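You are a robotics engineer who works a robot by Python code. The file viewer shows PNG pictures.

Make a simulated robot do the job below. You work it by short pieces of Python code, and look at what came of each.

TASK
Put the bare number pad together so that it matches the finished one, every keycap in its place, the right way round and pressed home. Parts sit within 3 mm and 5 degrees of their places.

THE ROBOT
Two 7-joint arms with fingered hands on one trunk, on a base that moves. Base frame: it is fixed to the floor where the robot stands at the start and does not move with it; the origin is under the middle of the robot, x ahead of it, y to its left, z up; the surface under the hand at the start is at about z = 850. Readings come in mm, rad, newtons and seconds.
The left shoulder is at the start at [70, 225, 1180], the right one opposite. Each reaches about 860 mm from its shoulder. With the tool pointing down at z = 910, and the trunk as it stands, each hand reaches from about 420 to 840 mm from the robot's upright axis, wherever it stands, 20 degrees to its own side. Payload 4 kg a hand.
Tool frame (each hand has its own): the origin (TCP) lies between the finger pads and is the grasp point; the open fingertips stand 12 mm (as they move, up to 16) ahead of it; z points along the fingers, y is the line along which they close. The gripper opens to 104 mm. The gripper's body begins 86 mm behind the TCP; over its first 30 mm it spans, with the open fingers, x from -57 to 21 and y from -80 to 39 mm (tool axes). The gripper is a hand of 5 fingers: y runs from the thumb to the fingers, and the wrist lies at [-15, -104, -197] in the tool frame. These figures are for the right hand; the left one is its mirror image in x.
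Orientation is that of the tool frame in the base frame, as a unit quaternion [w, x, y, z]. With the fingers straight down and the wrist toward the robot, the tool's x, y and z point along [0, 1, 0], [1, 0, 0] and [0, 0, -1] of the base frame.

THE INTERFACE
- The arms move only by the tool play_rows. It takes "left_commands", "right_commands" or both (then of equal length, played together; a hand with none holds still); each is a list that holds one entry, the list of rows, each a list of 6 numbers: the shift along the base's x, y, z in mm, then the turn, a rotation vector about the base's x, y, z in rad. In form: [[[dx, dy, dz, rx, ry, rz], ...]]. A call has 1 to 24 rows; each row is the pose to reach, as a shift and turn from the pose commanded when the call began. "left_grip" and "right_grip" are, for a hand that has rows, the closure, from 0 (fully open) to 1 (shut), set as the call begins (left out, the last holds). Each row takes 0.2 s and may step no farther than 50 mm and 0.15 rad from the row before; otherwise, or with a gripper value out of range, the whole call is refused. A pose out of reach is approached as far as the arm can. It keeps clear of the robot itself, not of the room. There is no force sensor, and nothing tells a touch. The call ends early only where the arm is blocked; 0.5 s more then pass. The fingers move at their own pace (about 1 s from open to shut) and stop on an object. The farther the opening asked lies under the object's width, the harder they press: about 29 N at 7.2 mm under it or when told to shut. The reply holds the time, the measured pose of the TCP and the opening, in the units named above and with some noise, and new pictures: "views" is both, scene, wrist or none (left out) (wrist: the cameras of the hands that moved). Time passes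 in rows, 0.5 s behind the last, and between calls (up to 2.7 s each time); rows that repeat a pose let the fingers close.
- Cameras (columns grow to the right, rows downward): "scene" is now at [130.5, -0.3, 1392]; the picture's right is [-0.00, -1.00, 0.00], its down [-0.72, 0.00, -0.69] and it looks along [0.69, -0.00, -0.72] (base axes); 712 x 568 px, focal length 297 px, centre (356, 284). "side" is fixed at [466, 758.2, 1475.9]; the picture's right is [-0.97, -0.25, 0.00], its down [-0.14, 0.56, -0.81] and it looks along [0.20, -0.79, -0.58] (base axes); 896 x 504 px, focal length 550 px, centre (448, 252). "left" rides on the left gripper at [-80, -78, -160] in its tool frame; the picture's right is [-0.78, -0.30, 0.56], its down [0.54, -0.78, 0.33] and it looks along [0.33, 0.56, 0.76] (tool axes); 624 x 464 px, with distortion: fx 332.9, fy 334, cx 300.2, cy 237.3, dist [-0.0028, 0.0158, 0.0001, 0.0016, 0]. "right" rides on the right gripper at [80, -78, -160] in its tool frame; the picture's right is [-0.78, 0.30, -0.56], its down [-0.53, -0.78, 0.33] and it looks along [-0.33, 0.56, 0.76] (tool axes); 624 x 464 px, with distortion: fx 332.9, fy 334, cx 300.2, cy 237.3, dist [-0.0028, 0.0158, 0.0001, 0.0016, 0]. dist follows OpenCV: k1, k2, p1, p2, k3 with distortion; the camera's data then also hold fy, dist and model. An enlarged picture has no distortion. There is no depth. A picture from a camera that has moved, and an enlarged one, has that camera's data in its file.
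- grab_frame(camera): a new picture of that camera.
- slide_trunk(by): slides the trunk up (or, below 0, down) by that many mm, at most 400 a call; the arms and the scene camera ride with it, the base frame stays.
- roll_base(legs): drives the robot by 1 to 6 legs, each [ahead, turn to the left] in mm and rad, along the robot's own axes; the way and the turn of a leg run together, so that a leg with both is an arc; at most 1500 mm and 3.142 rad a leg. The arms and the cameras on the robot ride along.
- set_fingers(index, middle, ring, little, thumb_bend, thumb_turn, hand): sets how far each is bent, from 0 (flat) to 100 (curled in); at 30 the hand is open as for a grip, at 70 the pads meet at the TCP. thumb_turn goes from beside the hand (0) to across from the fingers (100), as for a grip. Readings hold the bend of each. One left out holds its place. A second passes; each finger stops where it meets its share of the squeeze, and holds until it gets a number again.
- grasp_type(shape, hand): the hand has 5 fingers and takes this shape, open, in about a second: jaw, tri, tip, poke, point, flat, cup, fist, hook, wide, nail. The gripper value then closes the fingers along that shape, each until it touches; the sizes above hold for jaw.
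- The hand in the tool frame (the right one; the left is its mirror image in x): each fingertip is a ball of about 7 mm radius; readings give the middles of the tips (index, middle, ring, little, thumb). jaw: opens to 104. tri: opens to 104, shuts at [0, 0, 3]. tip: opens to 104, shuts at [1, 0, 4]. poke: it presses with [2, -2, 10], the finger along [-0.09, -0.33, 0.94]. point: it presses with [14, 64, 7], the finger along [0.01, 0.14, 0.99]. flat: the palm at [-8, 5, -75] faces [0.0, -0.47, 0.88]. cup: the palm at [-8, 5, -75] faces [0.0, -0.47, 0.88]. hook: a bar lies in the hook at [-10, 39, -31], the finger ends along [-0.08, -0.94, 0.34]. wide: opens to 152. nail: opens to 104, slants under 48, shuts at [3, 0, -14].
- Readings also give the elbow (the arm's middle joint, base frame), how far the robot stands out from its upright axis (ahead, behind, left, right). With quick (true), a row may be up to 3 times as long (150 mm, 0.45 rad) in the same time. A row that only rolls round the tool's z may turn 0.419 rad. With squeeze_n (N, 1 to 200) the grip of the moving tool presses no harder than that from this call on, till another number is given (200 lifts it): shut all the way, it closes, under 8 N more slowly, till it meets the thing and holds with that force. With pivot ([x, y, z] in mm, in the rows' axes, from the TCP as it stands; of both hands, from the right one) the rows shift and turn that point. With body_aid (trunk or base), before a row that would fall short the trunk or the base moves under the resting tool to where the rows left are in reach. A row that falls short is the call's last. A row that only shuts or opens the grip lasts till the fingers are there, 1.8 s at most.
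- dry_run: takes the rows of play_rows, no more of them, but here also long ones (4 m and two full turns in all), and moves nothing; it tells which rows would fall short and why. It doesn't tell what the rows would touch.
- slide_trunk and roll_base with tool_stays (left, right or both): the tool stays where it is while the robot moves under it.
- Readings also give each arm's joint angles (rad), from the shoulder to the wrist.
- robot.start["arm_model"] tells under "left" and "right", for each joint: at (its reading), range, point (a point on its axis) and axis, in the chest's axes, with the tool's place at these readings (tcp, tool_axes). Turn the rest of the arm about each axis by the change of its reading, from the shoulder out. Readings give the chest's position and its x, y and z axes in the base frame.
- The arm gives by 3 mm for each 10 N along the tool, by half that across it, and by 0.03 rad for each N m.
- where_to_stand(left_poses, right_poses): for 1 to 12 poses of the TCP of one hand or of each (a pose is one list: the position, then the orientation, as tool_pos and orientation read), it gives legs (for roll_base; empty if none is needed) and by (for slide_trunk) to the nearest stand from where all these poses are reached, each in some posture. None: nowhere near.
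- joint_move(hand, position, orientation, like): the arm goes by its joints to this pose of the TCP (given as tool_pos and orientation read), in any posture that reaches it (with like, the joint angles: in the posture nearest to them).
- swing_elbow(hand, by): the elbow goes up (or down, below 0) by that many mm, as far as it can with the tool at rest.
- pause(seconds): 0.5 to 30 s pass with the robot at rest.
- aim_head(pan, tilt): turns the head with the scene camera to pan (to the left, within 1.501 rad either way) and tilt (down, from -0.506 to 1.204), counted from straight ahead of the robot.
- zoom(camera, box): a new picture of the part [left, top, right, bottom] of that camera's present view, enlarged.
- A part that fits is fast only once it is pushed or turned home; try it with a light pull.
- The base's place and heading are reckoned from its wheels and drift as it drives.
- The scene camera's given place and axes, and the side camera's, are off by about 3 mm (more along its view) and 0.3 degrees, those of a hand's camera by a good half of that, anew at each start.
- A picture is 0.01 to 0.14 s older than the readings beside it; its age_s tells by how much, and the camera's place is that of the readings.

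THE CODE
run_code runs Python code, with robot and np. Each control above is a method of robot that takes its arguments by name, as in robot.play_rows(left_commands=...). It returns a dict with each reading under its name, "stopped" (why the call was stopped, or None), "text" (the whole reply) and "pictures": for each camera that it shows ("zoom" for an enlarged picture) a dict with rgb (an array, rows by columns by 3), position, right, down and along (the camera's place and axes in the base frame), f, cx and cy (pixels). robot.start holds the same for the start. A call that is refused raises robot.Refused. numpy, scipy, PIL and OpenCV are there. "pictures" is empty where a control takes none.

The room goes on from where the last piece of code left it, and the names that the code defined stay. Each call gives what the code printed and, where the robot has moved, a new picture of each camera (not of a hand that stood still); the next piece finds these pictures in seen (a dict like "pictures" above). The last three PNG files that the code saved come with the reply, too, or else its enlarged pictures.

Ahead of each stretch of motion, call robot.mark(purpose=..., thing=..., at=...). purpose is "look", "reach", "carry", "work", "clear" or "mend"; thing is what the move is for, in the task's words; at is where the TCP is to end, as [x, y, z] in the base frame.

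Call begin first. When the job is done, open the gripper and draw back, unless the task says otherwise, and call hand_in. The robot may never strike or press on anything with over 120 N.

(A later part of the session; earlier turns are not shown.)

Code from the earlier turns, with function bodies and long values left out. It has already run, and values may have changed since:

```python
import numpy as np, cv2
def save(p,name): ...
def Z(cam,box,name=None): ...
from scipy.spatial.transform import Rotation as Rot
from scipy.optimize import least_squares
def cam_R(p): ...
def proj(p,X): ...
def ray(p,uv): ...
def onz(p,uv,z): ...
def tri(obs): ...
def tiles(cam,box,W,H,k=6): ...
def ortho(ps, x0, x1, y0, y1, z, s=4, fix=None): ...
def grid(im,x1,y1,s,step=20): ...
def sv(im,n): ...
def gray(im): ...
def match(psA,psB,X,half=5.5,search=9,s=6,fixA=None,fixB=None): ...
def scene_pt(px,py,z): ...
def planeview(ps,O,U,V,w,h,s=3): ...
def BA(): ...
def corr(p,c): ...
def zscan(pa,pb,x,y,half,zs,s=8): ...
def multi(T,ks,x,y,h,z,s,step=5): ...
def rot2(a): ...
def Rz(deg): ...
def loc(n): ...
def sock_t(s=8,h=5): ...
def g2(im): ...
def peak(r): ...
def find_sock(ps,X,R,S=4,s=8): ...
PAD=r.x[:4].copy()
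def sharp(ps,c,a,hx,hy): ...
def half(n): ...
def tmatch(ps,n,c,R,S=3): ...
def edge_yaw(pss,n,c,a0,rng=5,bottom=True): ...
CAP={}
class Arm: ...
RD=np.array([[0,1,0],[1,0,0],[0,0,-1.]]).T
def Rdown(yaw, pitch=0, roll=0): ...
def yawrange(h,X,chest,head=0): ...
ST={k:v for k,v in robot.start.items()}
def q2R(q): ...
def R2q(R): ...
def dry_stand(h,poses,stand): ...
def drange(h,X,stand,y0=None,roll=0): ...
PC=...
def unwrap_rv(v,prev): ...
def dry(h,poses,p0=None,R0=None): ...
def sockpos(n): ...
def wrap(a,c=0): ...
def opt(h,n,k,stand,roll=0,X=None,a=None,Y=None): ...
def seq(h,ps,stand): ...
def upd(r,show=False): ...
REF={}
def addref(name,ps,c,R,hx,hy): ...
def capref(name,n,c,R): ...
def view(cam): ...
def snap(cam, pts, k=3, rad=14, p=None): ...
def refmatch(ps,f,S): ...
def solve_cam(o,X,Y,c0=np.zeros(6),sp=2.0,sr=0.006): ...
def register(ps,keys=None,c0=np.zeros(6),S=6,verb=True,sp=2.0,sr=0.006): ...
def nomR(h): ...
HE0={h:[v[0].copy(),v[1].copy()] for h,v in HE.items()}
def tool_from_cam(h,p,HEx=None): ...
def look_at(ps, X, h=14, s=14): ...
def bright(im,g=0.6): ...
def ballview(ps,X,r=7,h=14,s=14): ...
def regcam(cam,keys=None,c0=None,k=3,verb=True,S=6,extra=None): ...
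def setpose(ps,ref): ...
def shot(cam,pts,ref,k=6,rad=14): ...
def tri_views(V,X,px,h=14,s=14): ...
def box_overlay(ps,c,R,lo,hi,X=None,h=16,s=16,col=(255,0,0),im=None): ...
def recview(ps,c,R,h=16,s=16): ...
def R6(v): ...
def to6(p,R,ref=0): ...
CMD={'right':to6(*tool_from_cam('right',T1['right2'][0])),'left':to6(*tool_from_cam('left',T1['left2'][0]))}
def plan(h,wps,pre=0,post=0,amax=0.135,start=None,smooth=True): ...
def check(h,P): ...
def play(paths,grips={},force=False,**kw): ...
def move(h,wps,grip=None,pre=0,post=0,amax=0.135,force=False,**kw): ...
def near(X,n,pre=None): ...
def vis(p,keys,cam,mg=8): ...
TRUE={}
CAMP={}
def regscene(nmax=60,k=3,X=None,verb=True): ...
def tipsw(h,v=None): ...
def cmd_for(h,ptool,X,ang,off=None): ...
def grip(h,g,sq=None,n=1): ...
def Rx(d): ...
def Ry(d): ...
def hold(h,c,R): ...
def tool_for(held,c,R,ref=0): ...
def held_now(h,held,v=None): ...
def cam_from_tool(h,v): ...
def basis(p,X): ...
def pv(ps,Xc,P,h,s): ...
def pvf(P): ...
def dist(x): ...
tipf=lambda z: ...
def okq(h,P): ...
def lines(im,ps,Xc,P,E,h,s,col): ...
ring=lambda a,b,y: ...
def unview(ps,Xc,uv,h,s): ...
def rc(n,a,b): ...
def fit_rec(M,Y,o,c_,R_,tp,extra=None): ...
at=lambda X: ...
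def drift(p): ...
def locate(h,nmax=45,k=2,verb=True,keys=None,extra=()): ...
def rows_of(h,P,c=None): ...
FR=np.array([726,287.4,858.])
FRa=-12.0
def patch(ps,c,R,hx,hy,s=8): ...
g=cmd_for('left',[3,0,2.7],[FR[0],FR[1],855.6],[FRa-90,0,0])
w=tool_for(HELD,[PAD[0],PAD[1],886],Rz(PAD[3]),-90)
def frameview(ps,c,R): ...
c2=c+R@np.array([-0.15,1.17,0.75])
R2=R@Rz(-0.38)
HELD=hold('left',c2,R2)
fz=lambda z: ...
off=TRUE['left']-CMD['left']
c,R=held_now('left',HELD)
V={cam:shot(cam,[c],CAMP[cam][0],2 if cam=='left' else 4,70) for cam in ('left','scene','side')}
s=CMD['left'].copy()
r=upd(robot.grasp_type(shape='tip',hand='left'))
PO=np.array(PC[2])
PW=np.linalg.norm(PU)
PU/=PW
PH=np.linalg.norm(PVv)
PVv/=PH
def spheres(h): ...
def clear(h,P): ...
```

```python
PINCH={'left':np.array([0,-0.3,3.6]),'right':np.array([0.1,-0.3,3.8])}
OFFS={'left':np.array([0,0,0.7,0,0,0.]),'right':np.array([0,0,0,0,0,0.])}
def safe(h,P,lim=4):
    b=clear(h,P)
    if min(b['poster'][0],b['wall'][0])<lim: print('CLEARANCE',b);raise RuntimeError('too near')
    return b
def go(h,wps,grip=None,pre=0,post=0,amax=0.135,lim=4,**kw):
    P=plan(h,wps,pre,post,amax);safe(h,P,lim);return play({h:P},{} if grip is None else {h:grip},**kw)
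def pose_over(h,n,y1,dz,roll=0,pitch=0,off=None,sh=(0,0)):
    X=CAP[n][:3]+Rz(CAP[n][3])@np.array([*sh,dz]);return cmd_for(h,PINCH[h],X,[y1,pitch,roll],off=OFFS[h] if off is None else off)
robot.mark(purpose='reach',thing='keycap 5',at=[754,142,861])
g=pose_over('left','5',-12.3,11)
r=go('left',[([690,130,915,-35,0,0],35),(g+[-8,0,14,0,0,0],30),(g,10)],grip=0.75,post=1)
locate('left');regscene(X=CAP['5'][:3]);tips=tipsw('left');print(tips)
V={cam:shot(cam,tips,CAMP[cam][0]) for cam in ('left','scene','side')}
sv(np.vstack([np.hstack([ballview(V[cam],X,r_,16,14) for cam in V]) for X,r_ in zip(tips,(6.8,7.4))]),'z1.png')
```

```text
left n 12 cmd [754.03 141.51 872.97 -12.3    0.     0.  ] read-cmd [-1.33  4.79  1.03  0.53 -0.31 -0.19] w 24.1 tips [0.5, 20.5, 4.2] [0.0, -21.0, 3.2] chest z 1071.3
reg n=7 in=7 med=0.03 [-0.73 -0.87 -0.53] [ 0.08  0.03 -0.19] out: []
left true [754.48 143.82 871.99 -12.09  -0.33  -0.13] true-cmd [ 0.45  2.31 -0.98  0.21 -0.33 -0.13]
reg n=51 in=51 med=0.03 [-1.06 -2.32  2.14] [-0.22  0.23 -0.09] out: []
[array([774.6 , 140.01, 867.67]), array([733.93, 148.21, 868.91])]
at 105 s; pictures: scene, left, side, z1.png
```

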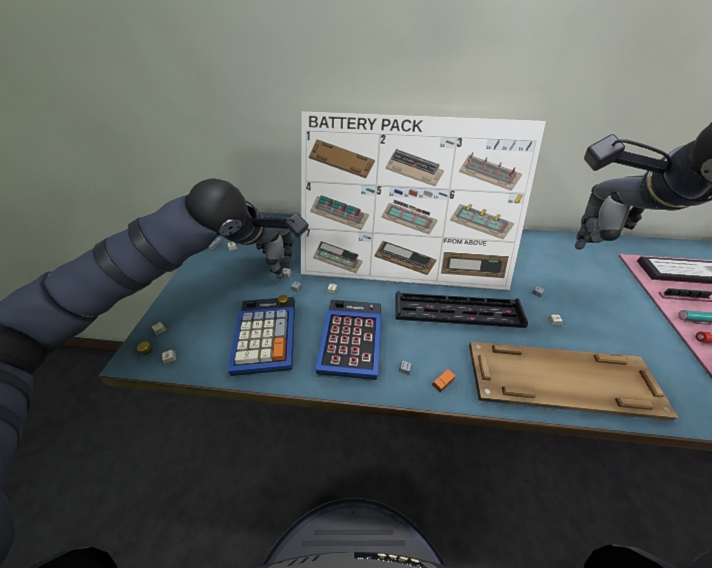

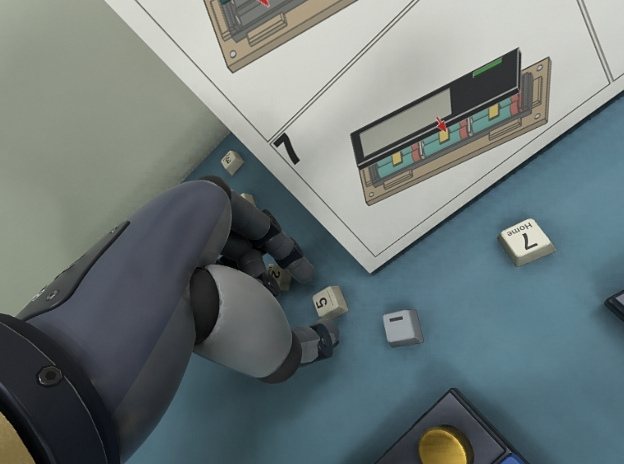

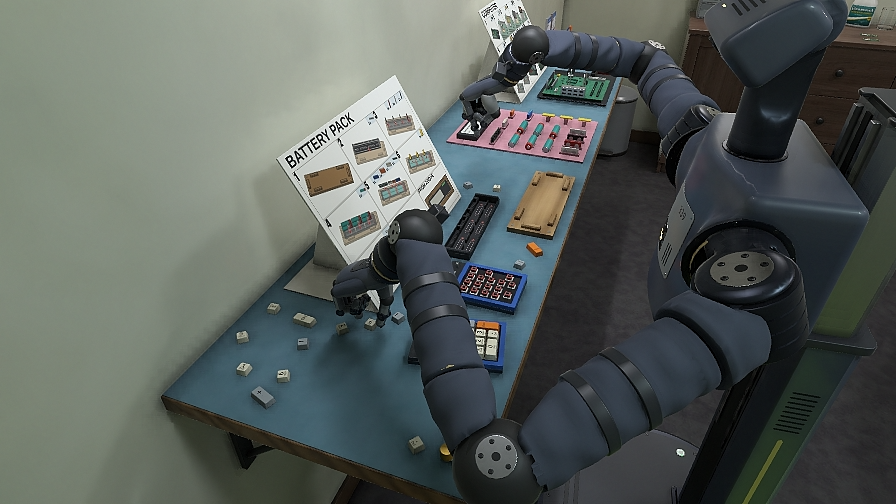

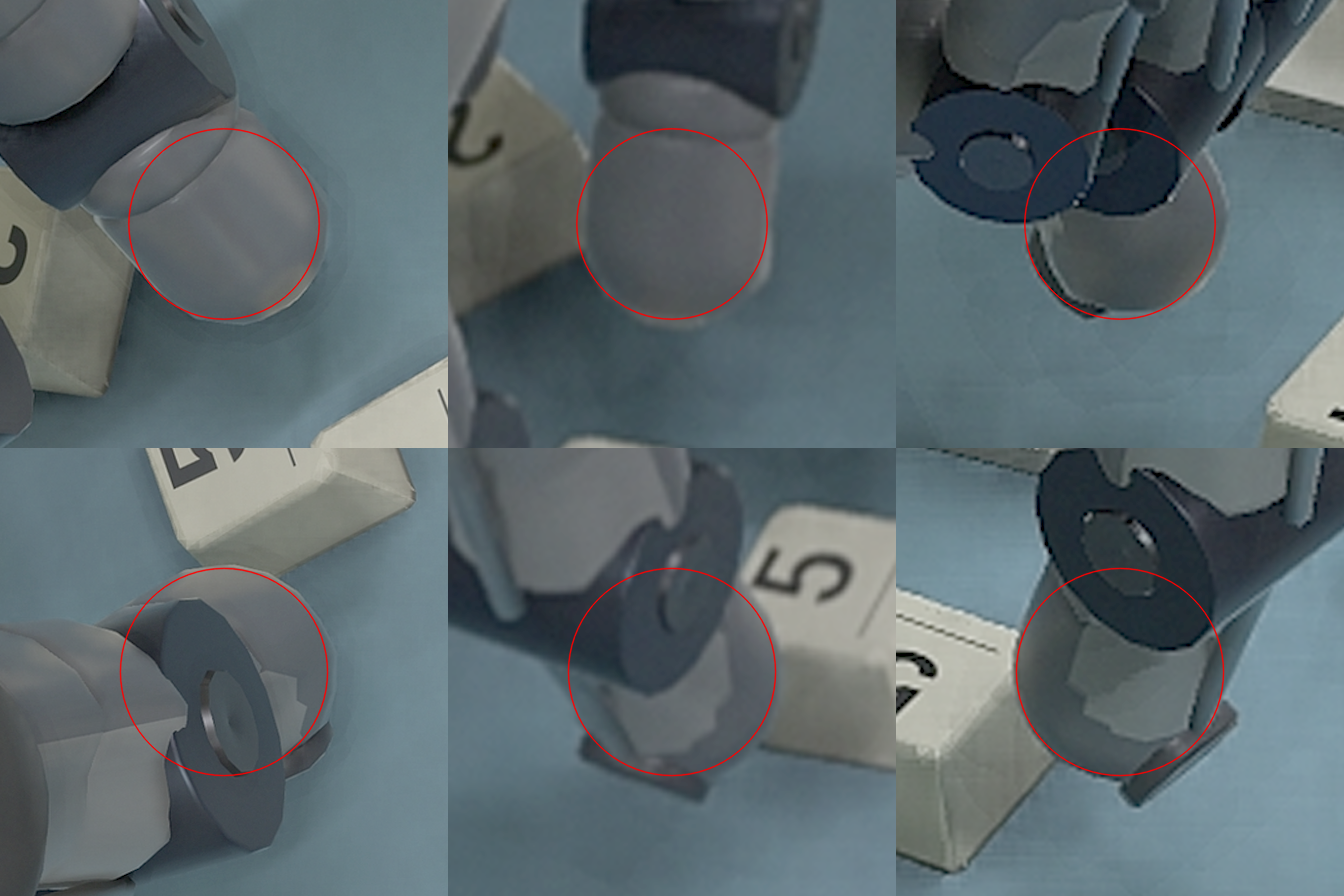

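```python
PINCH['left']=np.array([-0.25,-0.6,3.8])
def off_of(h): return TRUE[h]-CMD[h]
HLD={}
def capbox(ps,n,c,R,h=16,s=14,X=None,sock=True):
    X=c+[0,0,-4] if X is None else X;im=bright(look_at(ps,X,h,s)[0],0.8);hx,hy=half(n)
    sq=lambda a,z:[[a+hx,a+hy,z],[-a-hx,a+hy,z],[-a-hx,-a-hy,z],[a+hx,-a-hy,z]]
    lines(im,ps,X,np.array(sq(7.2,-0.3)+sq(8.8,-10.8))@R.T+c,[(i+k,(i+1)%4+k) for i in range(4) for k in(0,4)]+[(i,i+4) for i in range(4)],h,s,(255,0,0))
    return im
def pick(h,n,y1,depth=1.3,roll=0,pitch=0,sq=5,sh=(0,0)):
    g=pose_over(h,n,y1,-depth,roll,pitch,off_of(h),sh)
    move(h,[(g+[0,0,3.5,0,0,0],5),(g,3.5)])
    REF.pop('C'+n,None)
    grip(h,1,sq);locate(h,extra=[CAP[n][:3]]);v=TRUE[h]
    c=CAP[n][:3].copy();R=Rz(CAP[n][3]);ps=shot(h,[c],CAMP[h][0],5,16)
    c2,sc=tmatch(ps,n,c,R,4);print('cap moved',c2-c,'score',round(float(sc),2),'balls',[t-c2 for t in tipsw(h)])
    HLD[h]=hold(h,c2 if sc>0.6 else c,R);print('held',HLD[h][0]);return capbox(ps,n,c2,R)
def place_pose(h,n,ztop,ref,off=None,d=(0,0)):
    X=sockpos(n)+Rz(PAD[3])@np.array([*d,0]);X[2]=ztop;return tool_for(HLD[h],X,Rz(PAD[3]),ref)-(off_of(h) if off is None else off)
a1=pick('left','5',-12.3)
robot.mark(purpose='carry',thing='keycap 5',at=[583,15,883])
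s=CMD['left'].copy();w=place_pose('left','5',887,-90,OFFS['left'])
r=go('left',[(s+[-1,0,10,0,0,0],10),(s+[-25,-3,42,-12,0,0],25),(w+[8,8,20,4,0,0],35),(w,10)])
locate('left');regscene();c,R=held_now('left',HLD['left']);print(to6(c,R@RD),sockpos('5'))
V={cam:shot(cam,[c],CAMP[cam][0],5,16) for cam in ('left','scene','side')}
for k in V: print(k,tmatch(V[k],'5',c,R,4))
sv(np.hstack([a1]+[capbox(V[k],'5',c,R) for k in V]),'z1.png')
```

```text
left n 3 cmd [753.93 139.39 862.55 -12.51   0.33   0.13] read-cmd [-2.63  3.91  2.55  0.01 -0.01 -0.09] w 24.1 tips [0.5, 20.5, 4.2] [0.0, -21.0, 3.2] chest z 1071.3
left n 1 cmd [753.93 139.39 862.55 -12.51   0.33   0.13] read-cmd [-2.53  3.91  2.95  0.17 -0.01 -0.09] w 8.9 tips [-1.1, 11.4, 4.1] [0.0, -14.1, 2.9] chest z 1071.3
reg n=6 in=6 med=0.04 [-0.14  0.04  1.04] [ 0.09  0.02 -0.11] out: []
left true [753.86 140.68 863.29 -12.62   0.26   0.04] true-cmd [-0.07  1.29  0.74 -0.1  -0.07 -0.09]
cap moved [-0.43 -0.03  0.  ] score 0.6 balls [array([11.46, -4.44,  0.18]), array([-13.19,   2.21,   1.26])]
held [ 0.73 -0.75  4.22]
left n 16 cmd [582.    14.71 890.52 -96.36   0.26   0.04] read-cmd [-1.9   2.09  1.18  0.52 -0.14 -0.26] w 1.3 tips [-1.5, 5.2, 4.0] [-1.0, -8.2, 2.8] chest z 1069.3
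reg n=22 in=22 med=0.06 [ 1.78 -0.68  0.57] [ 0.12 -0.04 -0.22] out: []
left true [582.13  16.07 891.76 -96.14   0.13  -0.17] true-cmd [ 0.13  1.36  1.23  0.22 -0.13 -0.21]
reg n=48 in=48 med=0.04 [-1.   -2.52  2.27] [-0.2   0.24 -0.08] out: []
[582.92  16.73 887.53  -5.87  -0.21   0.13] [582.8   15.35 871.28]
left (array([581.68,  15.42, 887.53]), np.float32(0.38883942))
scene (array([581.89,  19.24, 887.54]), np.float32(0.46580562))
side (array([579.17,  16.61, 887.54]), np.float32(0.013790455))
at 111 s; pictures: scene, left, side, z1.png
```

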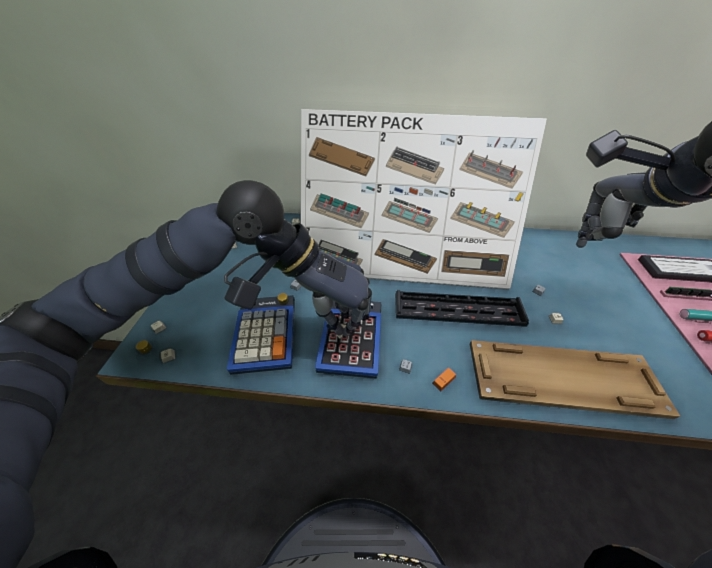

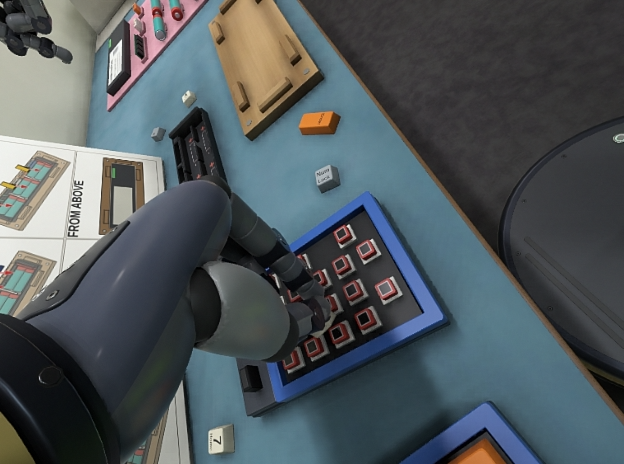

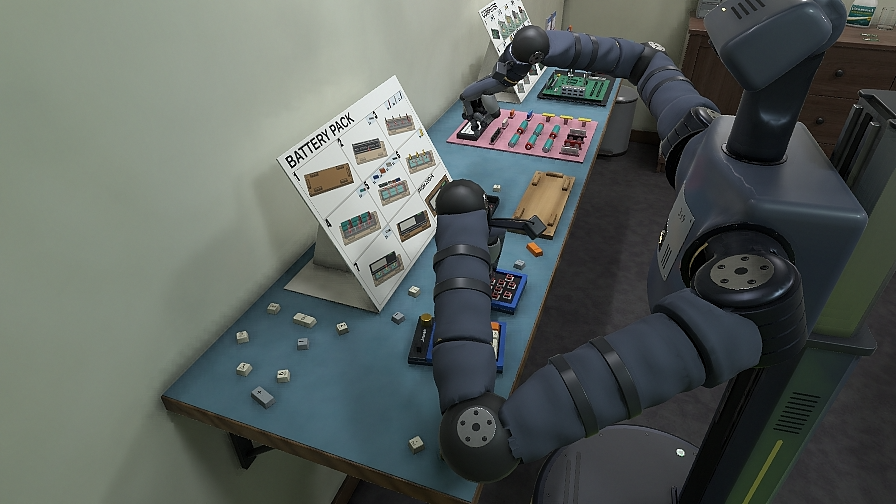

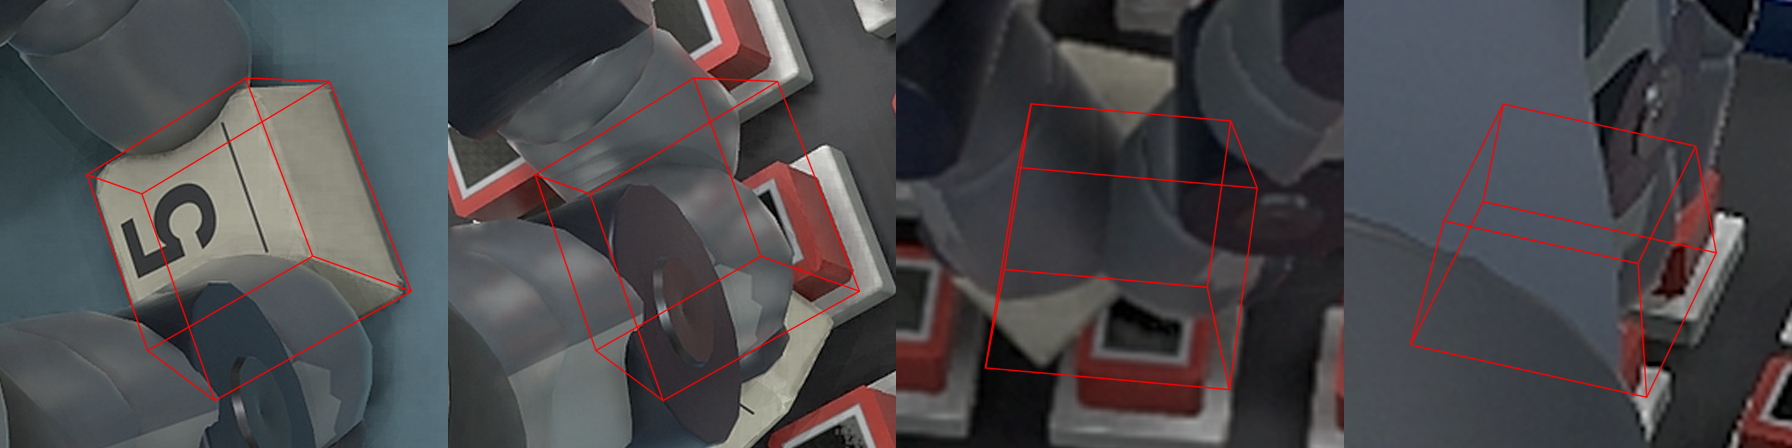

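```python
robot.mark(purpose='mend',thing='keycap 5',at=[585,25,915])
s=CMD['left'].copy()
r=go('left',[(s+[0,0,12,0,0,0],12),(s+[4,12,28,0,0,0],15)])
locate('left');regscene()
X=sockpos('5')+[0,3,2]
V={cam:shot(cam,[X],CAMP[cam][0],4,25) for cam in ('left','scene','side')}
sv(np.hstack([bright(look_at(V[k],X,30,10)[0],0.7) for k in V]),'z1.png')
```

```text
left n 3 cmd [586.    26.71 918.52 -96.36   0.26   0.04] read-cmd [-2.2   2.19  2.38  0.63 -0.02 -0.37] w 0.1 tips [-2.1, 3.7, 3.8] [-1.2, -6.8, 1.1] chest z 1069.3
reg n=20 in=20 med=0.04 [ 2.36  0.48 -0.42] [-0.02 -0.07 -0.25] out: []
left true [586.1   27.99 918.78 -96.12   0.22  -0.18] true-cmd [ 0.1   1.29  0.26  0.24 -0.04 -0.21]
reg n=52 in=52 med=0.03 [-1.06 -2.41  2.29] [-0.2   0.24 -0.08] out: []
at 112 s; pictures: scene, left, side, z1.png
```

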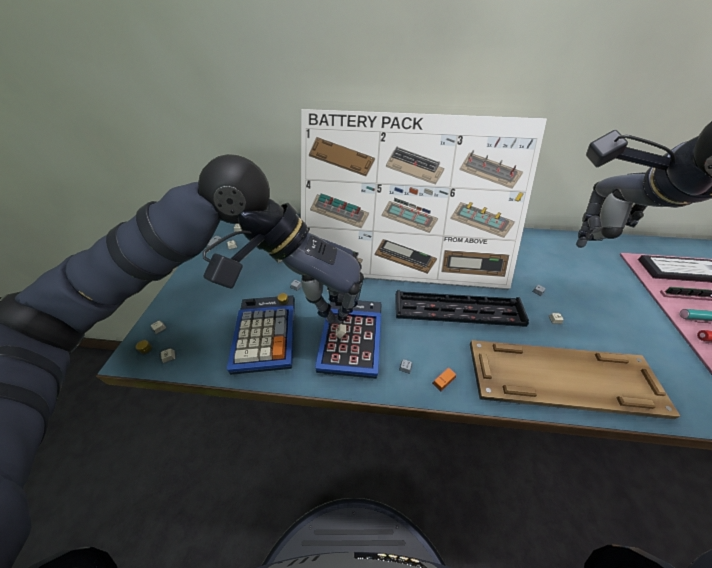

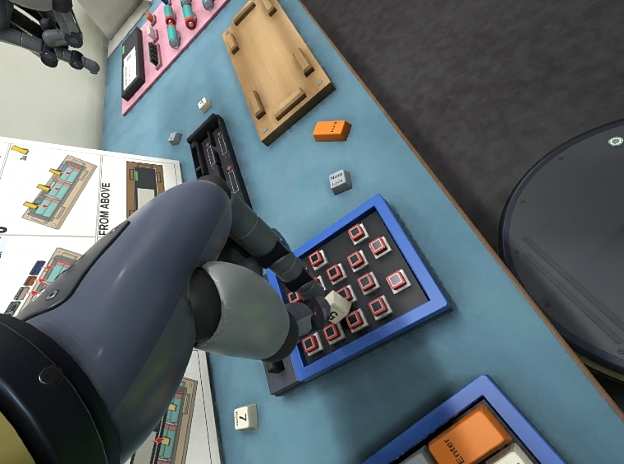

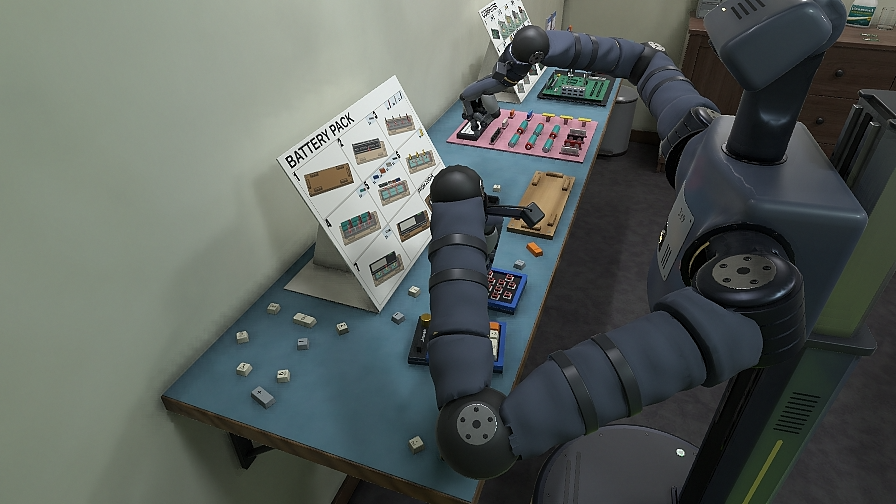

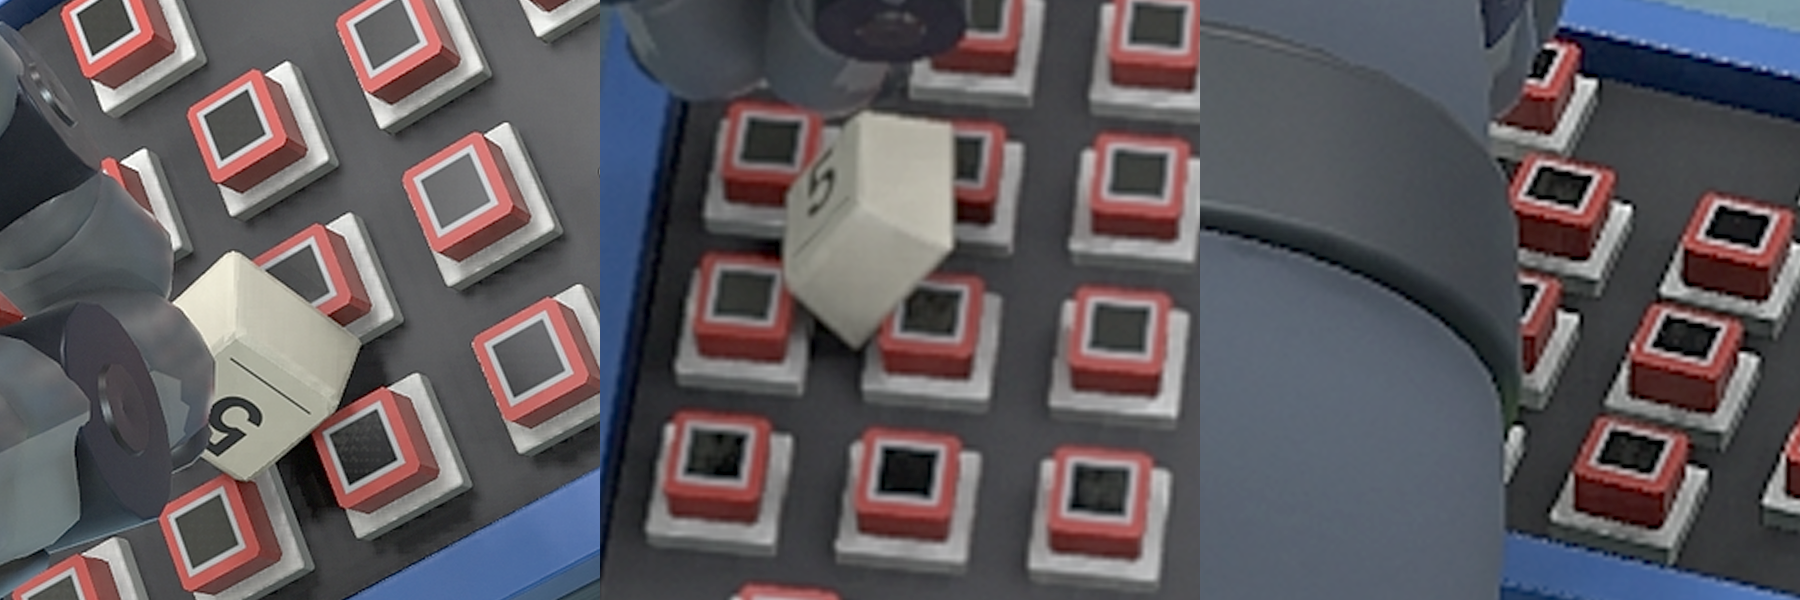

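```python
def fit_pts(obs_,c0,R0):
    def f(x):
        R=Rot.from_rotvec(x[3:]).as_matrix()@R0;c=c0+x[:3];out=[]
        for o,Y,M in obs_:
            D=Y-o;D=D/np.linalg.norm(D,axis=1)[:,None];out.append(np.cross(D,np.array(M,float)@R.T+c-o).ravel())
        return np.concatenate(out)
    s_=least_squares(f,np.zeros(6),loss='soft_l1',f_scale=0.3);x=s_.x;print('fit max',np.abs(s_.fun).max());return c0+x[:3],Rot.from_rotvec(x[3:]).as_matrix()@R0
t_,b_=7.0,8.7
o1=(V['scene'][0]['position'],unview(V['scene'],X,[(262,207),(183,272),(258,117),(190,190),(352,245),(350,120),(258,345)],30,10),[[-t_,-t_,-.3],[-t_,t_,-.3],[t_,-t_,-.3],[t_,t_,-.3],[-b_,-b_,-10.8],[b_,-b_,-10.8],[-b_,b_,-10.8]])
o2=(V['left'][0]['position'],unview(V['left'],X,[(335,398),(245,480),(360,345),(233,251)],30,10),[[-t_,t_,-.3],[t_,t_,-.3],[-b_,b_,-10.8],[-b_,-b_,-10.8]])
c5,R5=fit_pts([o1,o2],X+[5,8,5],Rz(20)@Rx(-45));print(c5,'\n',R5,'\ncentre',c5+R5@[0,0,-5.5],Rz(PAD[3]).T@(c5+R5@[0,0,-5.5]-sockpos('5')))
print('corners z',(np.array([[a*b_,b*b_,-11] for a in(1,-1) for b in (1,-1)]+[[a*t_,b*t_,0] for a in(1,-1) for b in (1,-1)])@R5.T+c5))
sv(np.hstack([capbox(V[k],'5',c5,R5,20,14) for k in ('left','scene')]),'z1.png')
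```

```text
fit max 1.4548107436037583
[592.27  26.65 878.06] 
 [[ 0.98 -0.16  0.07]
 [ 0.03  0.57  0.82]
 [-0.17 -0.8   0.57]] 
centre [591.87  22.14 874.93] [8.29 7.71 3.65]
corners z [[598.67  22.88 863.32]
 [601.4   12.92 877.33]
 [581.54  22.34 866.28]
 [584.26  12.39 880.28]
 [598.06  30.87 871.23]
 [600.26  22.86 882.5 ]
 [584.27  30.44 873.61]
 [586.47  22.43 884.88]]
at 112 s; pictures: z1.png
```

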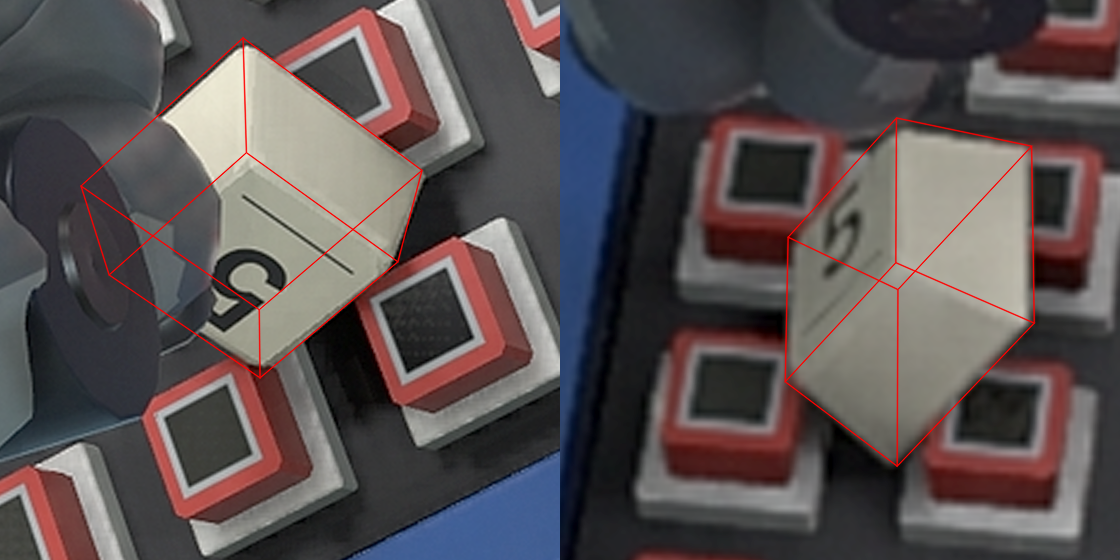

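```python
r=upd(robot.grasp_type(shape='nail',hand='left'))
NP={'left':np.array([-2.5,-0.8,-13.8]),'right':np.array([2.5,-0.5,-13.8])}
g=cmd_for('left',NP['left'],[592,22.5,897],[1.5,-3,0],off=np.array([0,1,0.5,0,0,0]));print(g)
r=go('left',[(g+[0,0,10,-15,0,0],20),(g,6)],grip=0.75,post=2);print(ST['left_fingertips'])
locate('left');regscene();tips=tipsw('left');print(tips)
V={cam:shot(cam,tips,CAMP[cam][0]) for cam in ('left','scene','side')}
sv(np.vstack([np.hstack([ballview(V[cam],X,r_,16,14) for cam in V]) for X,r_ in zip(tips,(6.8,7.4))]),'z1.png')
```

```text
[592.01  24.   882.68   1.5   -3.     0.  ]
left n 15 cmd [592.01  24.   882.68   1.5   -3.     0.  ] read-cmd [-1.01  1.3   2.92  0.2  -0.08 -0.12] w 26.5 tips [-1.4, 20.9, -14.6] [-2.1, -21.2, -14.8] chest z 1073.9
[[-1.4, 20.9, -14.6], [7.9, -3.8, -47.2], [24.8, -7.0, -55.2], [36.6, -9.0, -62.0], [-2.1, -21.2, -14.8]]
reg n=26 in=26 med=0.07 [0.64 0.41 0.74] [ 0.06  0.04 -0.13] out: []
left true [592.1   24.59 883.78   1.38  -3.07  -0.11] true-cmd [ 0.09  0.59  1.1  -0.12 -0.07 -0.11]
reg n=44 in=43 med=0.03 [-1.12 -2.6   2.33] [-0.2   0.24 -0.08] out: ['S1']
[array([613.78,  23.74, 897.24]), array([571.78,  22.03, 899.69])]
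at 116 s; pictures: scene, left, side, z1.png
```

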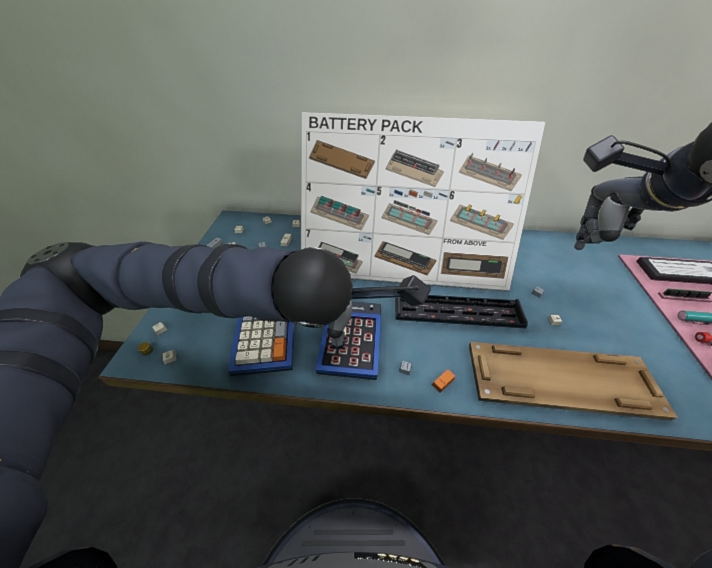

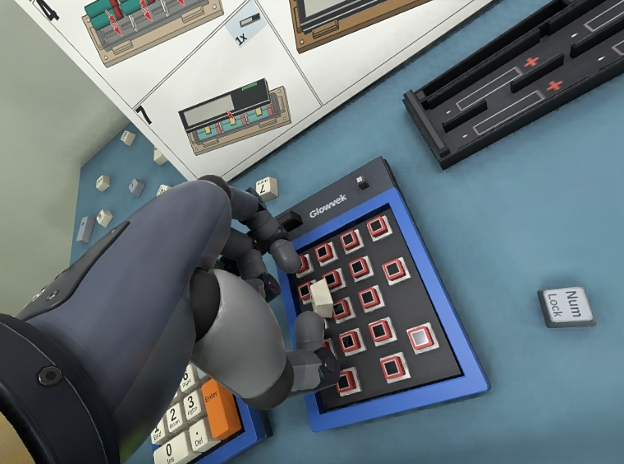

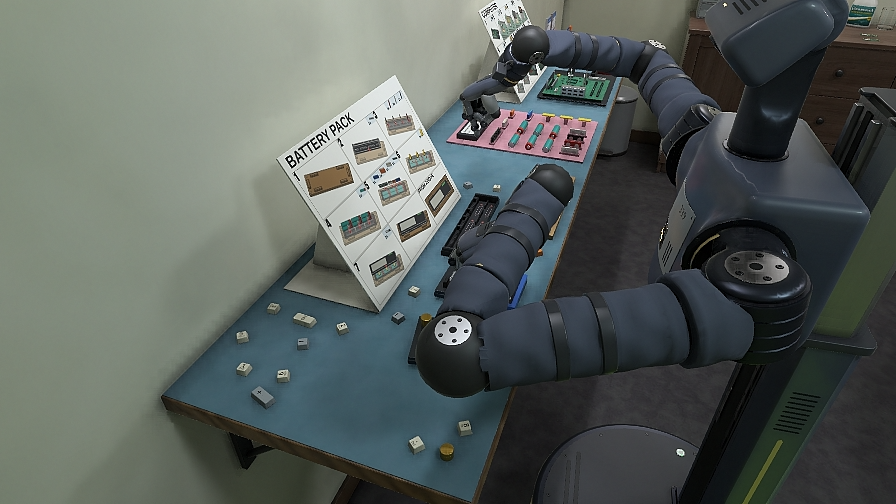

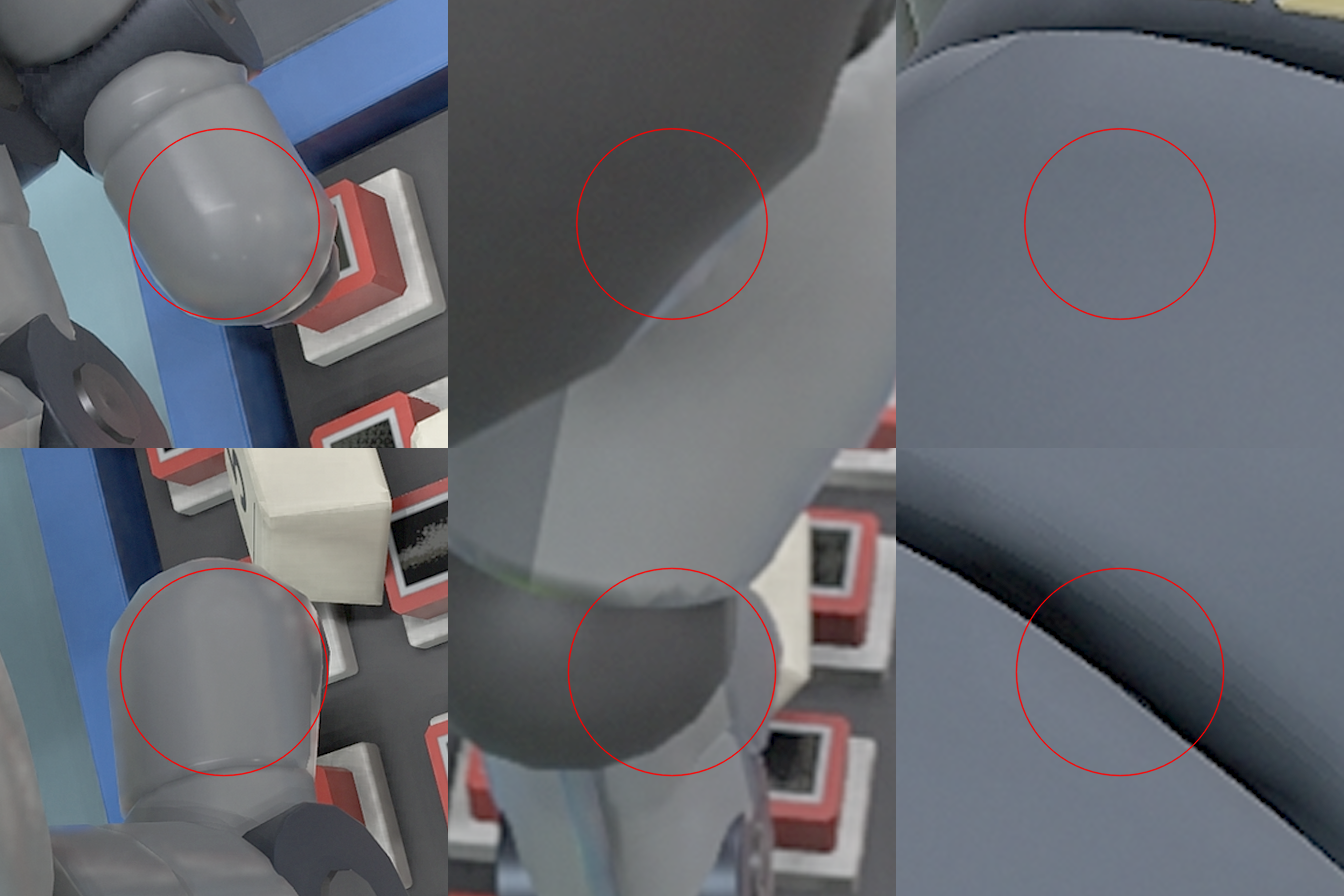

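```python
g=cmd_for('left',[-1.75,-0.15,-14.9],[592,22.3,882],[1.5,-1,0])
r=move('left',[(g+[0,0,4,0,0,0],6),(g,4)])
r=grip('left',1,4)
locate('left');print(tipsw('left'))
V0=shot('left',[c5],CAMP['left'][0],5,16);a0=capbox(V0,'5',c5,R5,20,12);HLD['left']=hold('left',c5,R5)
r=move('left',[(CMD['left']+[0,0,18,0,0,0],6)])
locate('left');c,R=held_now('left',HLD['left'])
V={cam:shot(cam,[c],CAMP[cam][0],5,16) for cam in ('left','scene')}
sv(np.hstack([a0]+[capbox(V[k],'5',c,R,20,12) for k in V]),'z1.png')
```

```text
left n 4 cmd [591.75  23.46 866.     1.62  -0.93   0.11] read-cmd [-1.35  0.84  1.9  -0.   -0.2  -0.09] w 26.5 tips [-1.4, 20.9, -14.6] [-2.1, -21.2, -14.8] chest z 1064.9
left n 1 cmd [591.75  23.46 866.     1.62  -0.93   0.11] read-cmd [-1.95  1.64  2.1  -0.   -0.2  -0.09] w 10.6 tips [-4.4, 12.1, -12.6] [-3.8, -14.5, -14.9] chest z 1065.2
reg n=23 in=23 med=0.06 [0.21 0.03 0.43] [ 0.04  0.04 -0.21] out: []
left true [591.74  24.46 866.46   1.46  -1.05  -0.01] true-cmd [-0.02  1.01  0.46 -0.16 -0.11 -0.12]
[array([604.17,  20.38, 878.84]), array([577.61,  20.3 , 881.62])]
left n 3 cmd [591.75  23.46 884.     1.62  -0.93   0.11] read-cmd [-0.35  1.64  1.    0.16  0.04 -0.18] w 10.5 tips [-2.9, 11.0, -13.2] [-3.8, -14.5, -14.9] chest z 1069.1
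reg n=26 in=26 med=0.05 [-1.73  0.47 -0.22] [ 0.11 -0.03 -0.26] out: []
left true [592.69  24.07 883.64   1.48  -1.04   0.01] true-cmd [ 0.93  0.62 -0.36 -0.14 -0.11 -0.1 ]
at 120 s; pictures: scene, left, side, z1.png
```

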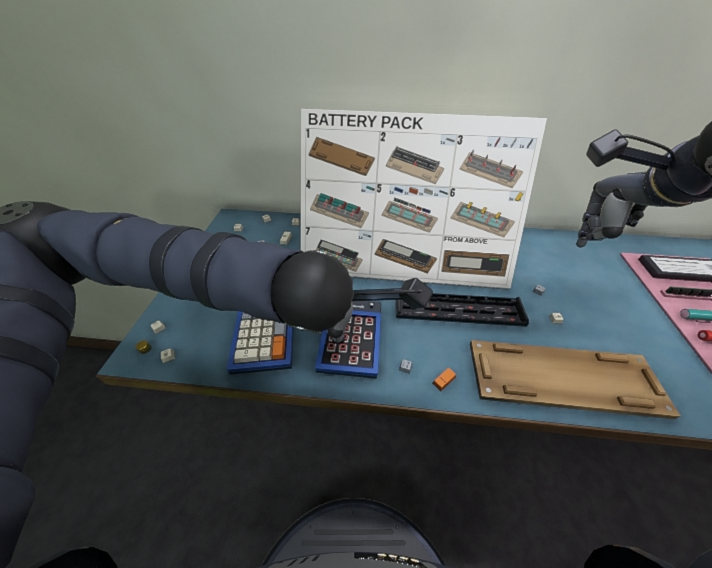

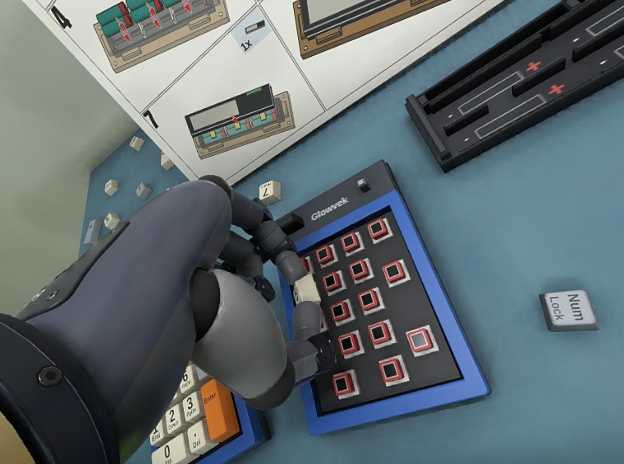

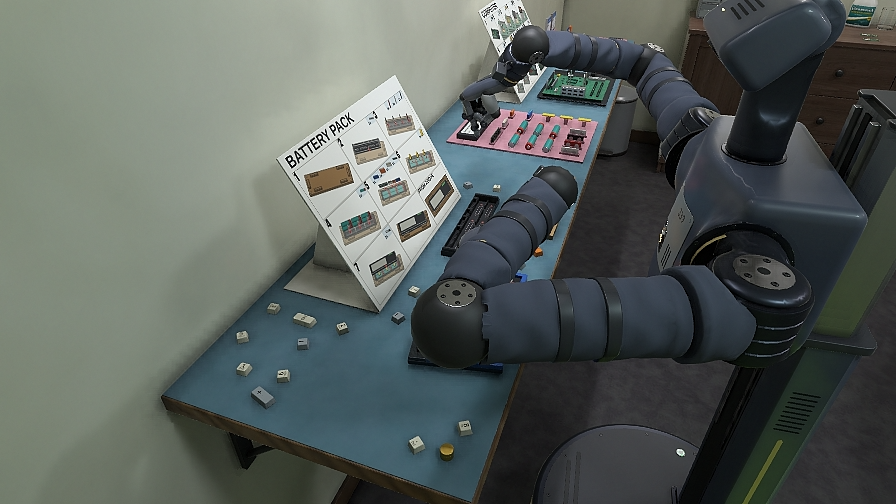

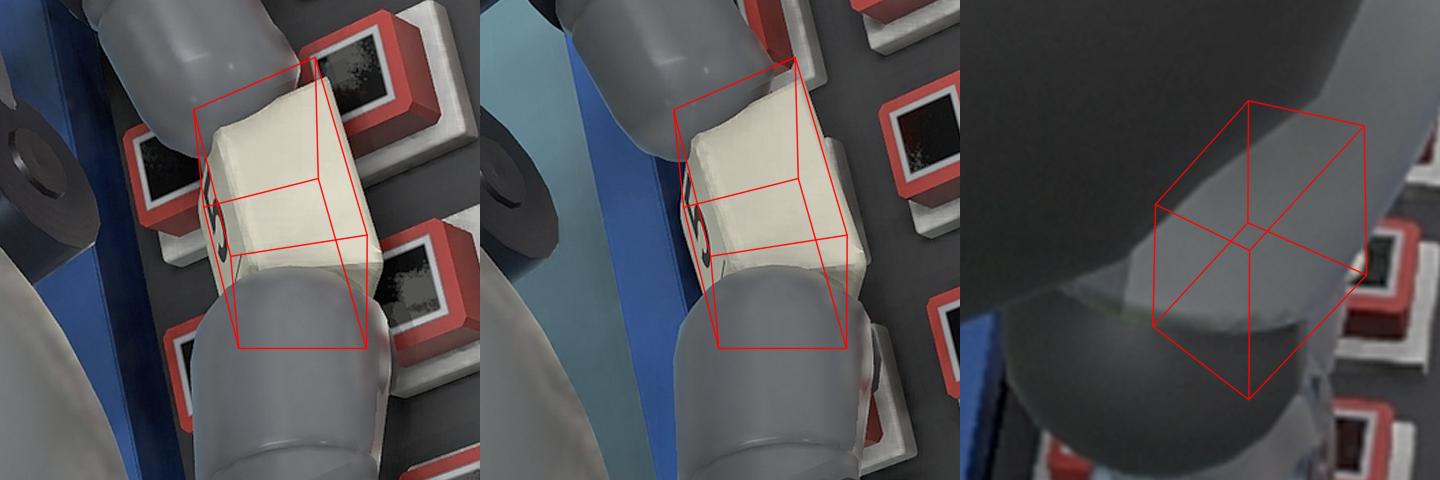

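```python
CORN=np.array([[a*8.8,b*8.8,-11] for a in(1,-1) for b in (1,-1)])
HLD['left']=(HLD['left'][0]+np.array([-0.5,-1.3,0.3]),HLD['left'][1])
w=np.array([690,255,850,10,4,24.]);c,R=held_now('left',HLD['left'],w);low=(CORN@R.T+c)[:,2].min();w[2]+=848.8-low
c,R=held_now('left',HLD['left'],w);print(w,CORN@R.T+c,R[:,2],[w[:3]+R6(w)@np.array(t) for t in (ST['left_fingertips'][0],ST['left_fingertips'][4])])
s=CMD['left'].copy();w-=np.array([0.3,0.8,0.3,0,0,0])
r=go('left',[(s+[10,25,22,0,0,0],25),(w+[-8,-25,55,0,0,-4],40),(w+[0,0,8,0,0,0],22),(w,4)])
locate('left');c,R=held_now('left',HLD['left']);a0=capbox(shot('left',[c],CAMP['left'][0],5,16),'5',c,R,20,12)
r=grip('left',0.72)
s=CMD['left'].copy()
r=go('left',[(s+[0,0,12,0,0,-3],8),([c[0],c[1],868,-20,0,0],15)])
locate('left');regscene(X=c)
V={cam:shot(cam,[c],CAMP[cam][0],4,20) for cam in ('left','scene','side')}
sv(np.hstack([a0]+[bright(look_at(V[k],c,20,12)[0],0.8) for k in V]),'z1.png')
def findcap(pss,n,c,a,rng=20,S=10):
    best=(0,)
    for aa in a+np.arange(-rng,rng+1,2):
        Y,sc=tmatch(pss[0],n,c,Rz(aa),S=S)
        if sc>best[0]: best=(sc,aa,Y)
    a,c=best[1],best[2];ok=[ps for ps in pss if tmatch(ps,n,c,Rz(a))[1]>0.85]
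    if not ok: print('not found',best);return None
    for it in range(2):
        a=edge_yaw(ok,n,c,a,3);c=np.mean([tmatch(ps,n,c,Rz(a))[0] for ps in ok],0)
    print(n,c,a,best[:2],len(ok));return np.array([*c,a])
f5=findcap([V[k] for k in ('left','scene','side')],'5',np.array([c[0],c[1],859.1]),12,30)
```

```text
[690.  255.  852.4  10.    4.   24. ] [[696.02 255.43 848.8 ]
 [700.22 240.89 857.79]
 [678.97 251.22 849.98]
 [683.17 236.69 858.97]] [-0.07  0.51  0.86] [array([701.45, 248.88, 864.02]), array([676.58, 242.96, 863.42])]
left n 12 cmd [689.7 254.2 852.1  10.    4.   24. ] read-cmd [-1.6   1.8  -0.1   0.41  0.13 -0.02] w 10.6 tips [-2.9, 11.0, -13.2] [-3.8, -14.5, -14.9] chest z 1064.4
reg n=7 in=7 med=0.04 [-0.89 -0.05 -0.51] [-0.02  0.01 -0.35] out: []
left true [690.01 254.61 851.67  10.32   4.    24.09] true-cmd [ 0.31  0.41 -0.43  0.32  0.    0.09]
left n 1 cmd [689.7 254.2 852.1  10.    4.   24. ] read-cmd [-1.7   1.5   0.    0.51  0.08  0.08] w 29.8 tips [-2.3, 21.2, -14.5] [-2.1, -23.0, -15.4] chest z 1064.4
left n 7 cmd [688.89 251.27 868.   -20.     0.     0.  ] read-cmd [-2.09  2.43  2.6   0.37 -0.32 -0.06] w 29.8 tips [-2.3, 21.2, -14.5] [-2.1, -23.0, -15.4] chest z 1064.4
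reg n=13 in=13 med=0.02 [-0.16  0.46  0.93] [ 0.04 -0.01 -0.22] out: []
left true [688.03 251.87 868.63 -20.05  -0.29  -0.11] true-cmd [-0.86  0.6   0.63 -0.05 -0.29 -0.11]
reg n=57 in=57 med=0.03 [-1.05 -1.99  2.29] [-0.24  0.24 -0.1 ] out: []
5 [690.06 245.1  859.1 ] 11.025630941760069 (np.float32(0.937726), np.int64(12)) 3
at 126 s; pictures: scene, left, side, z1.png
```

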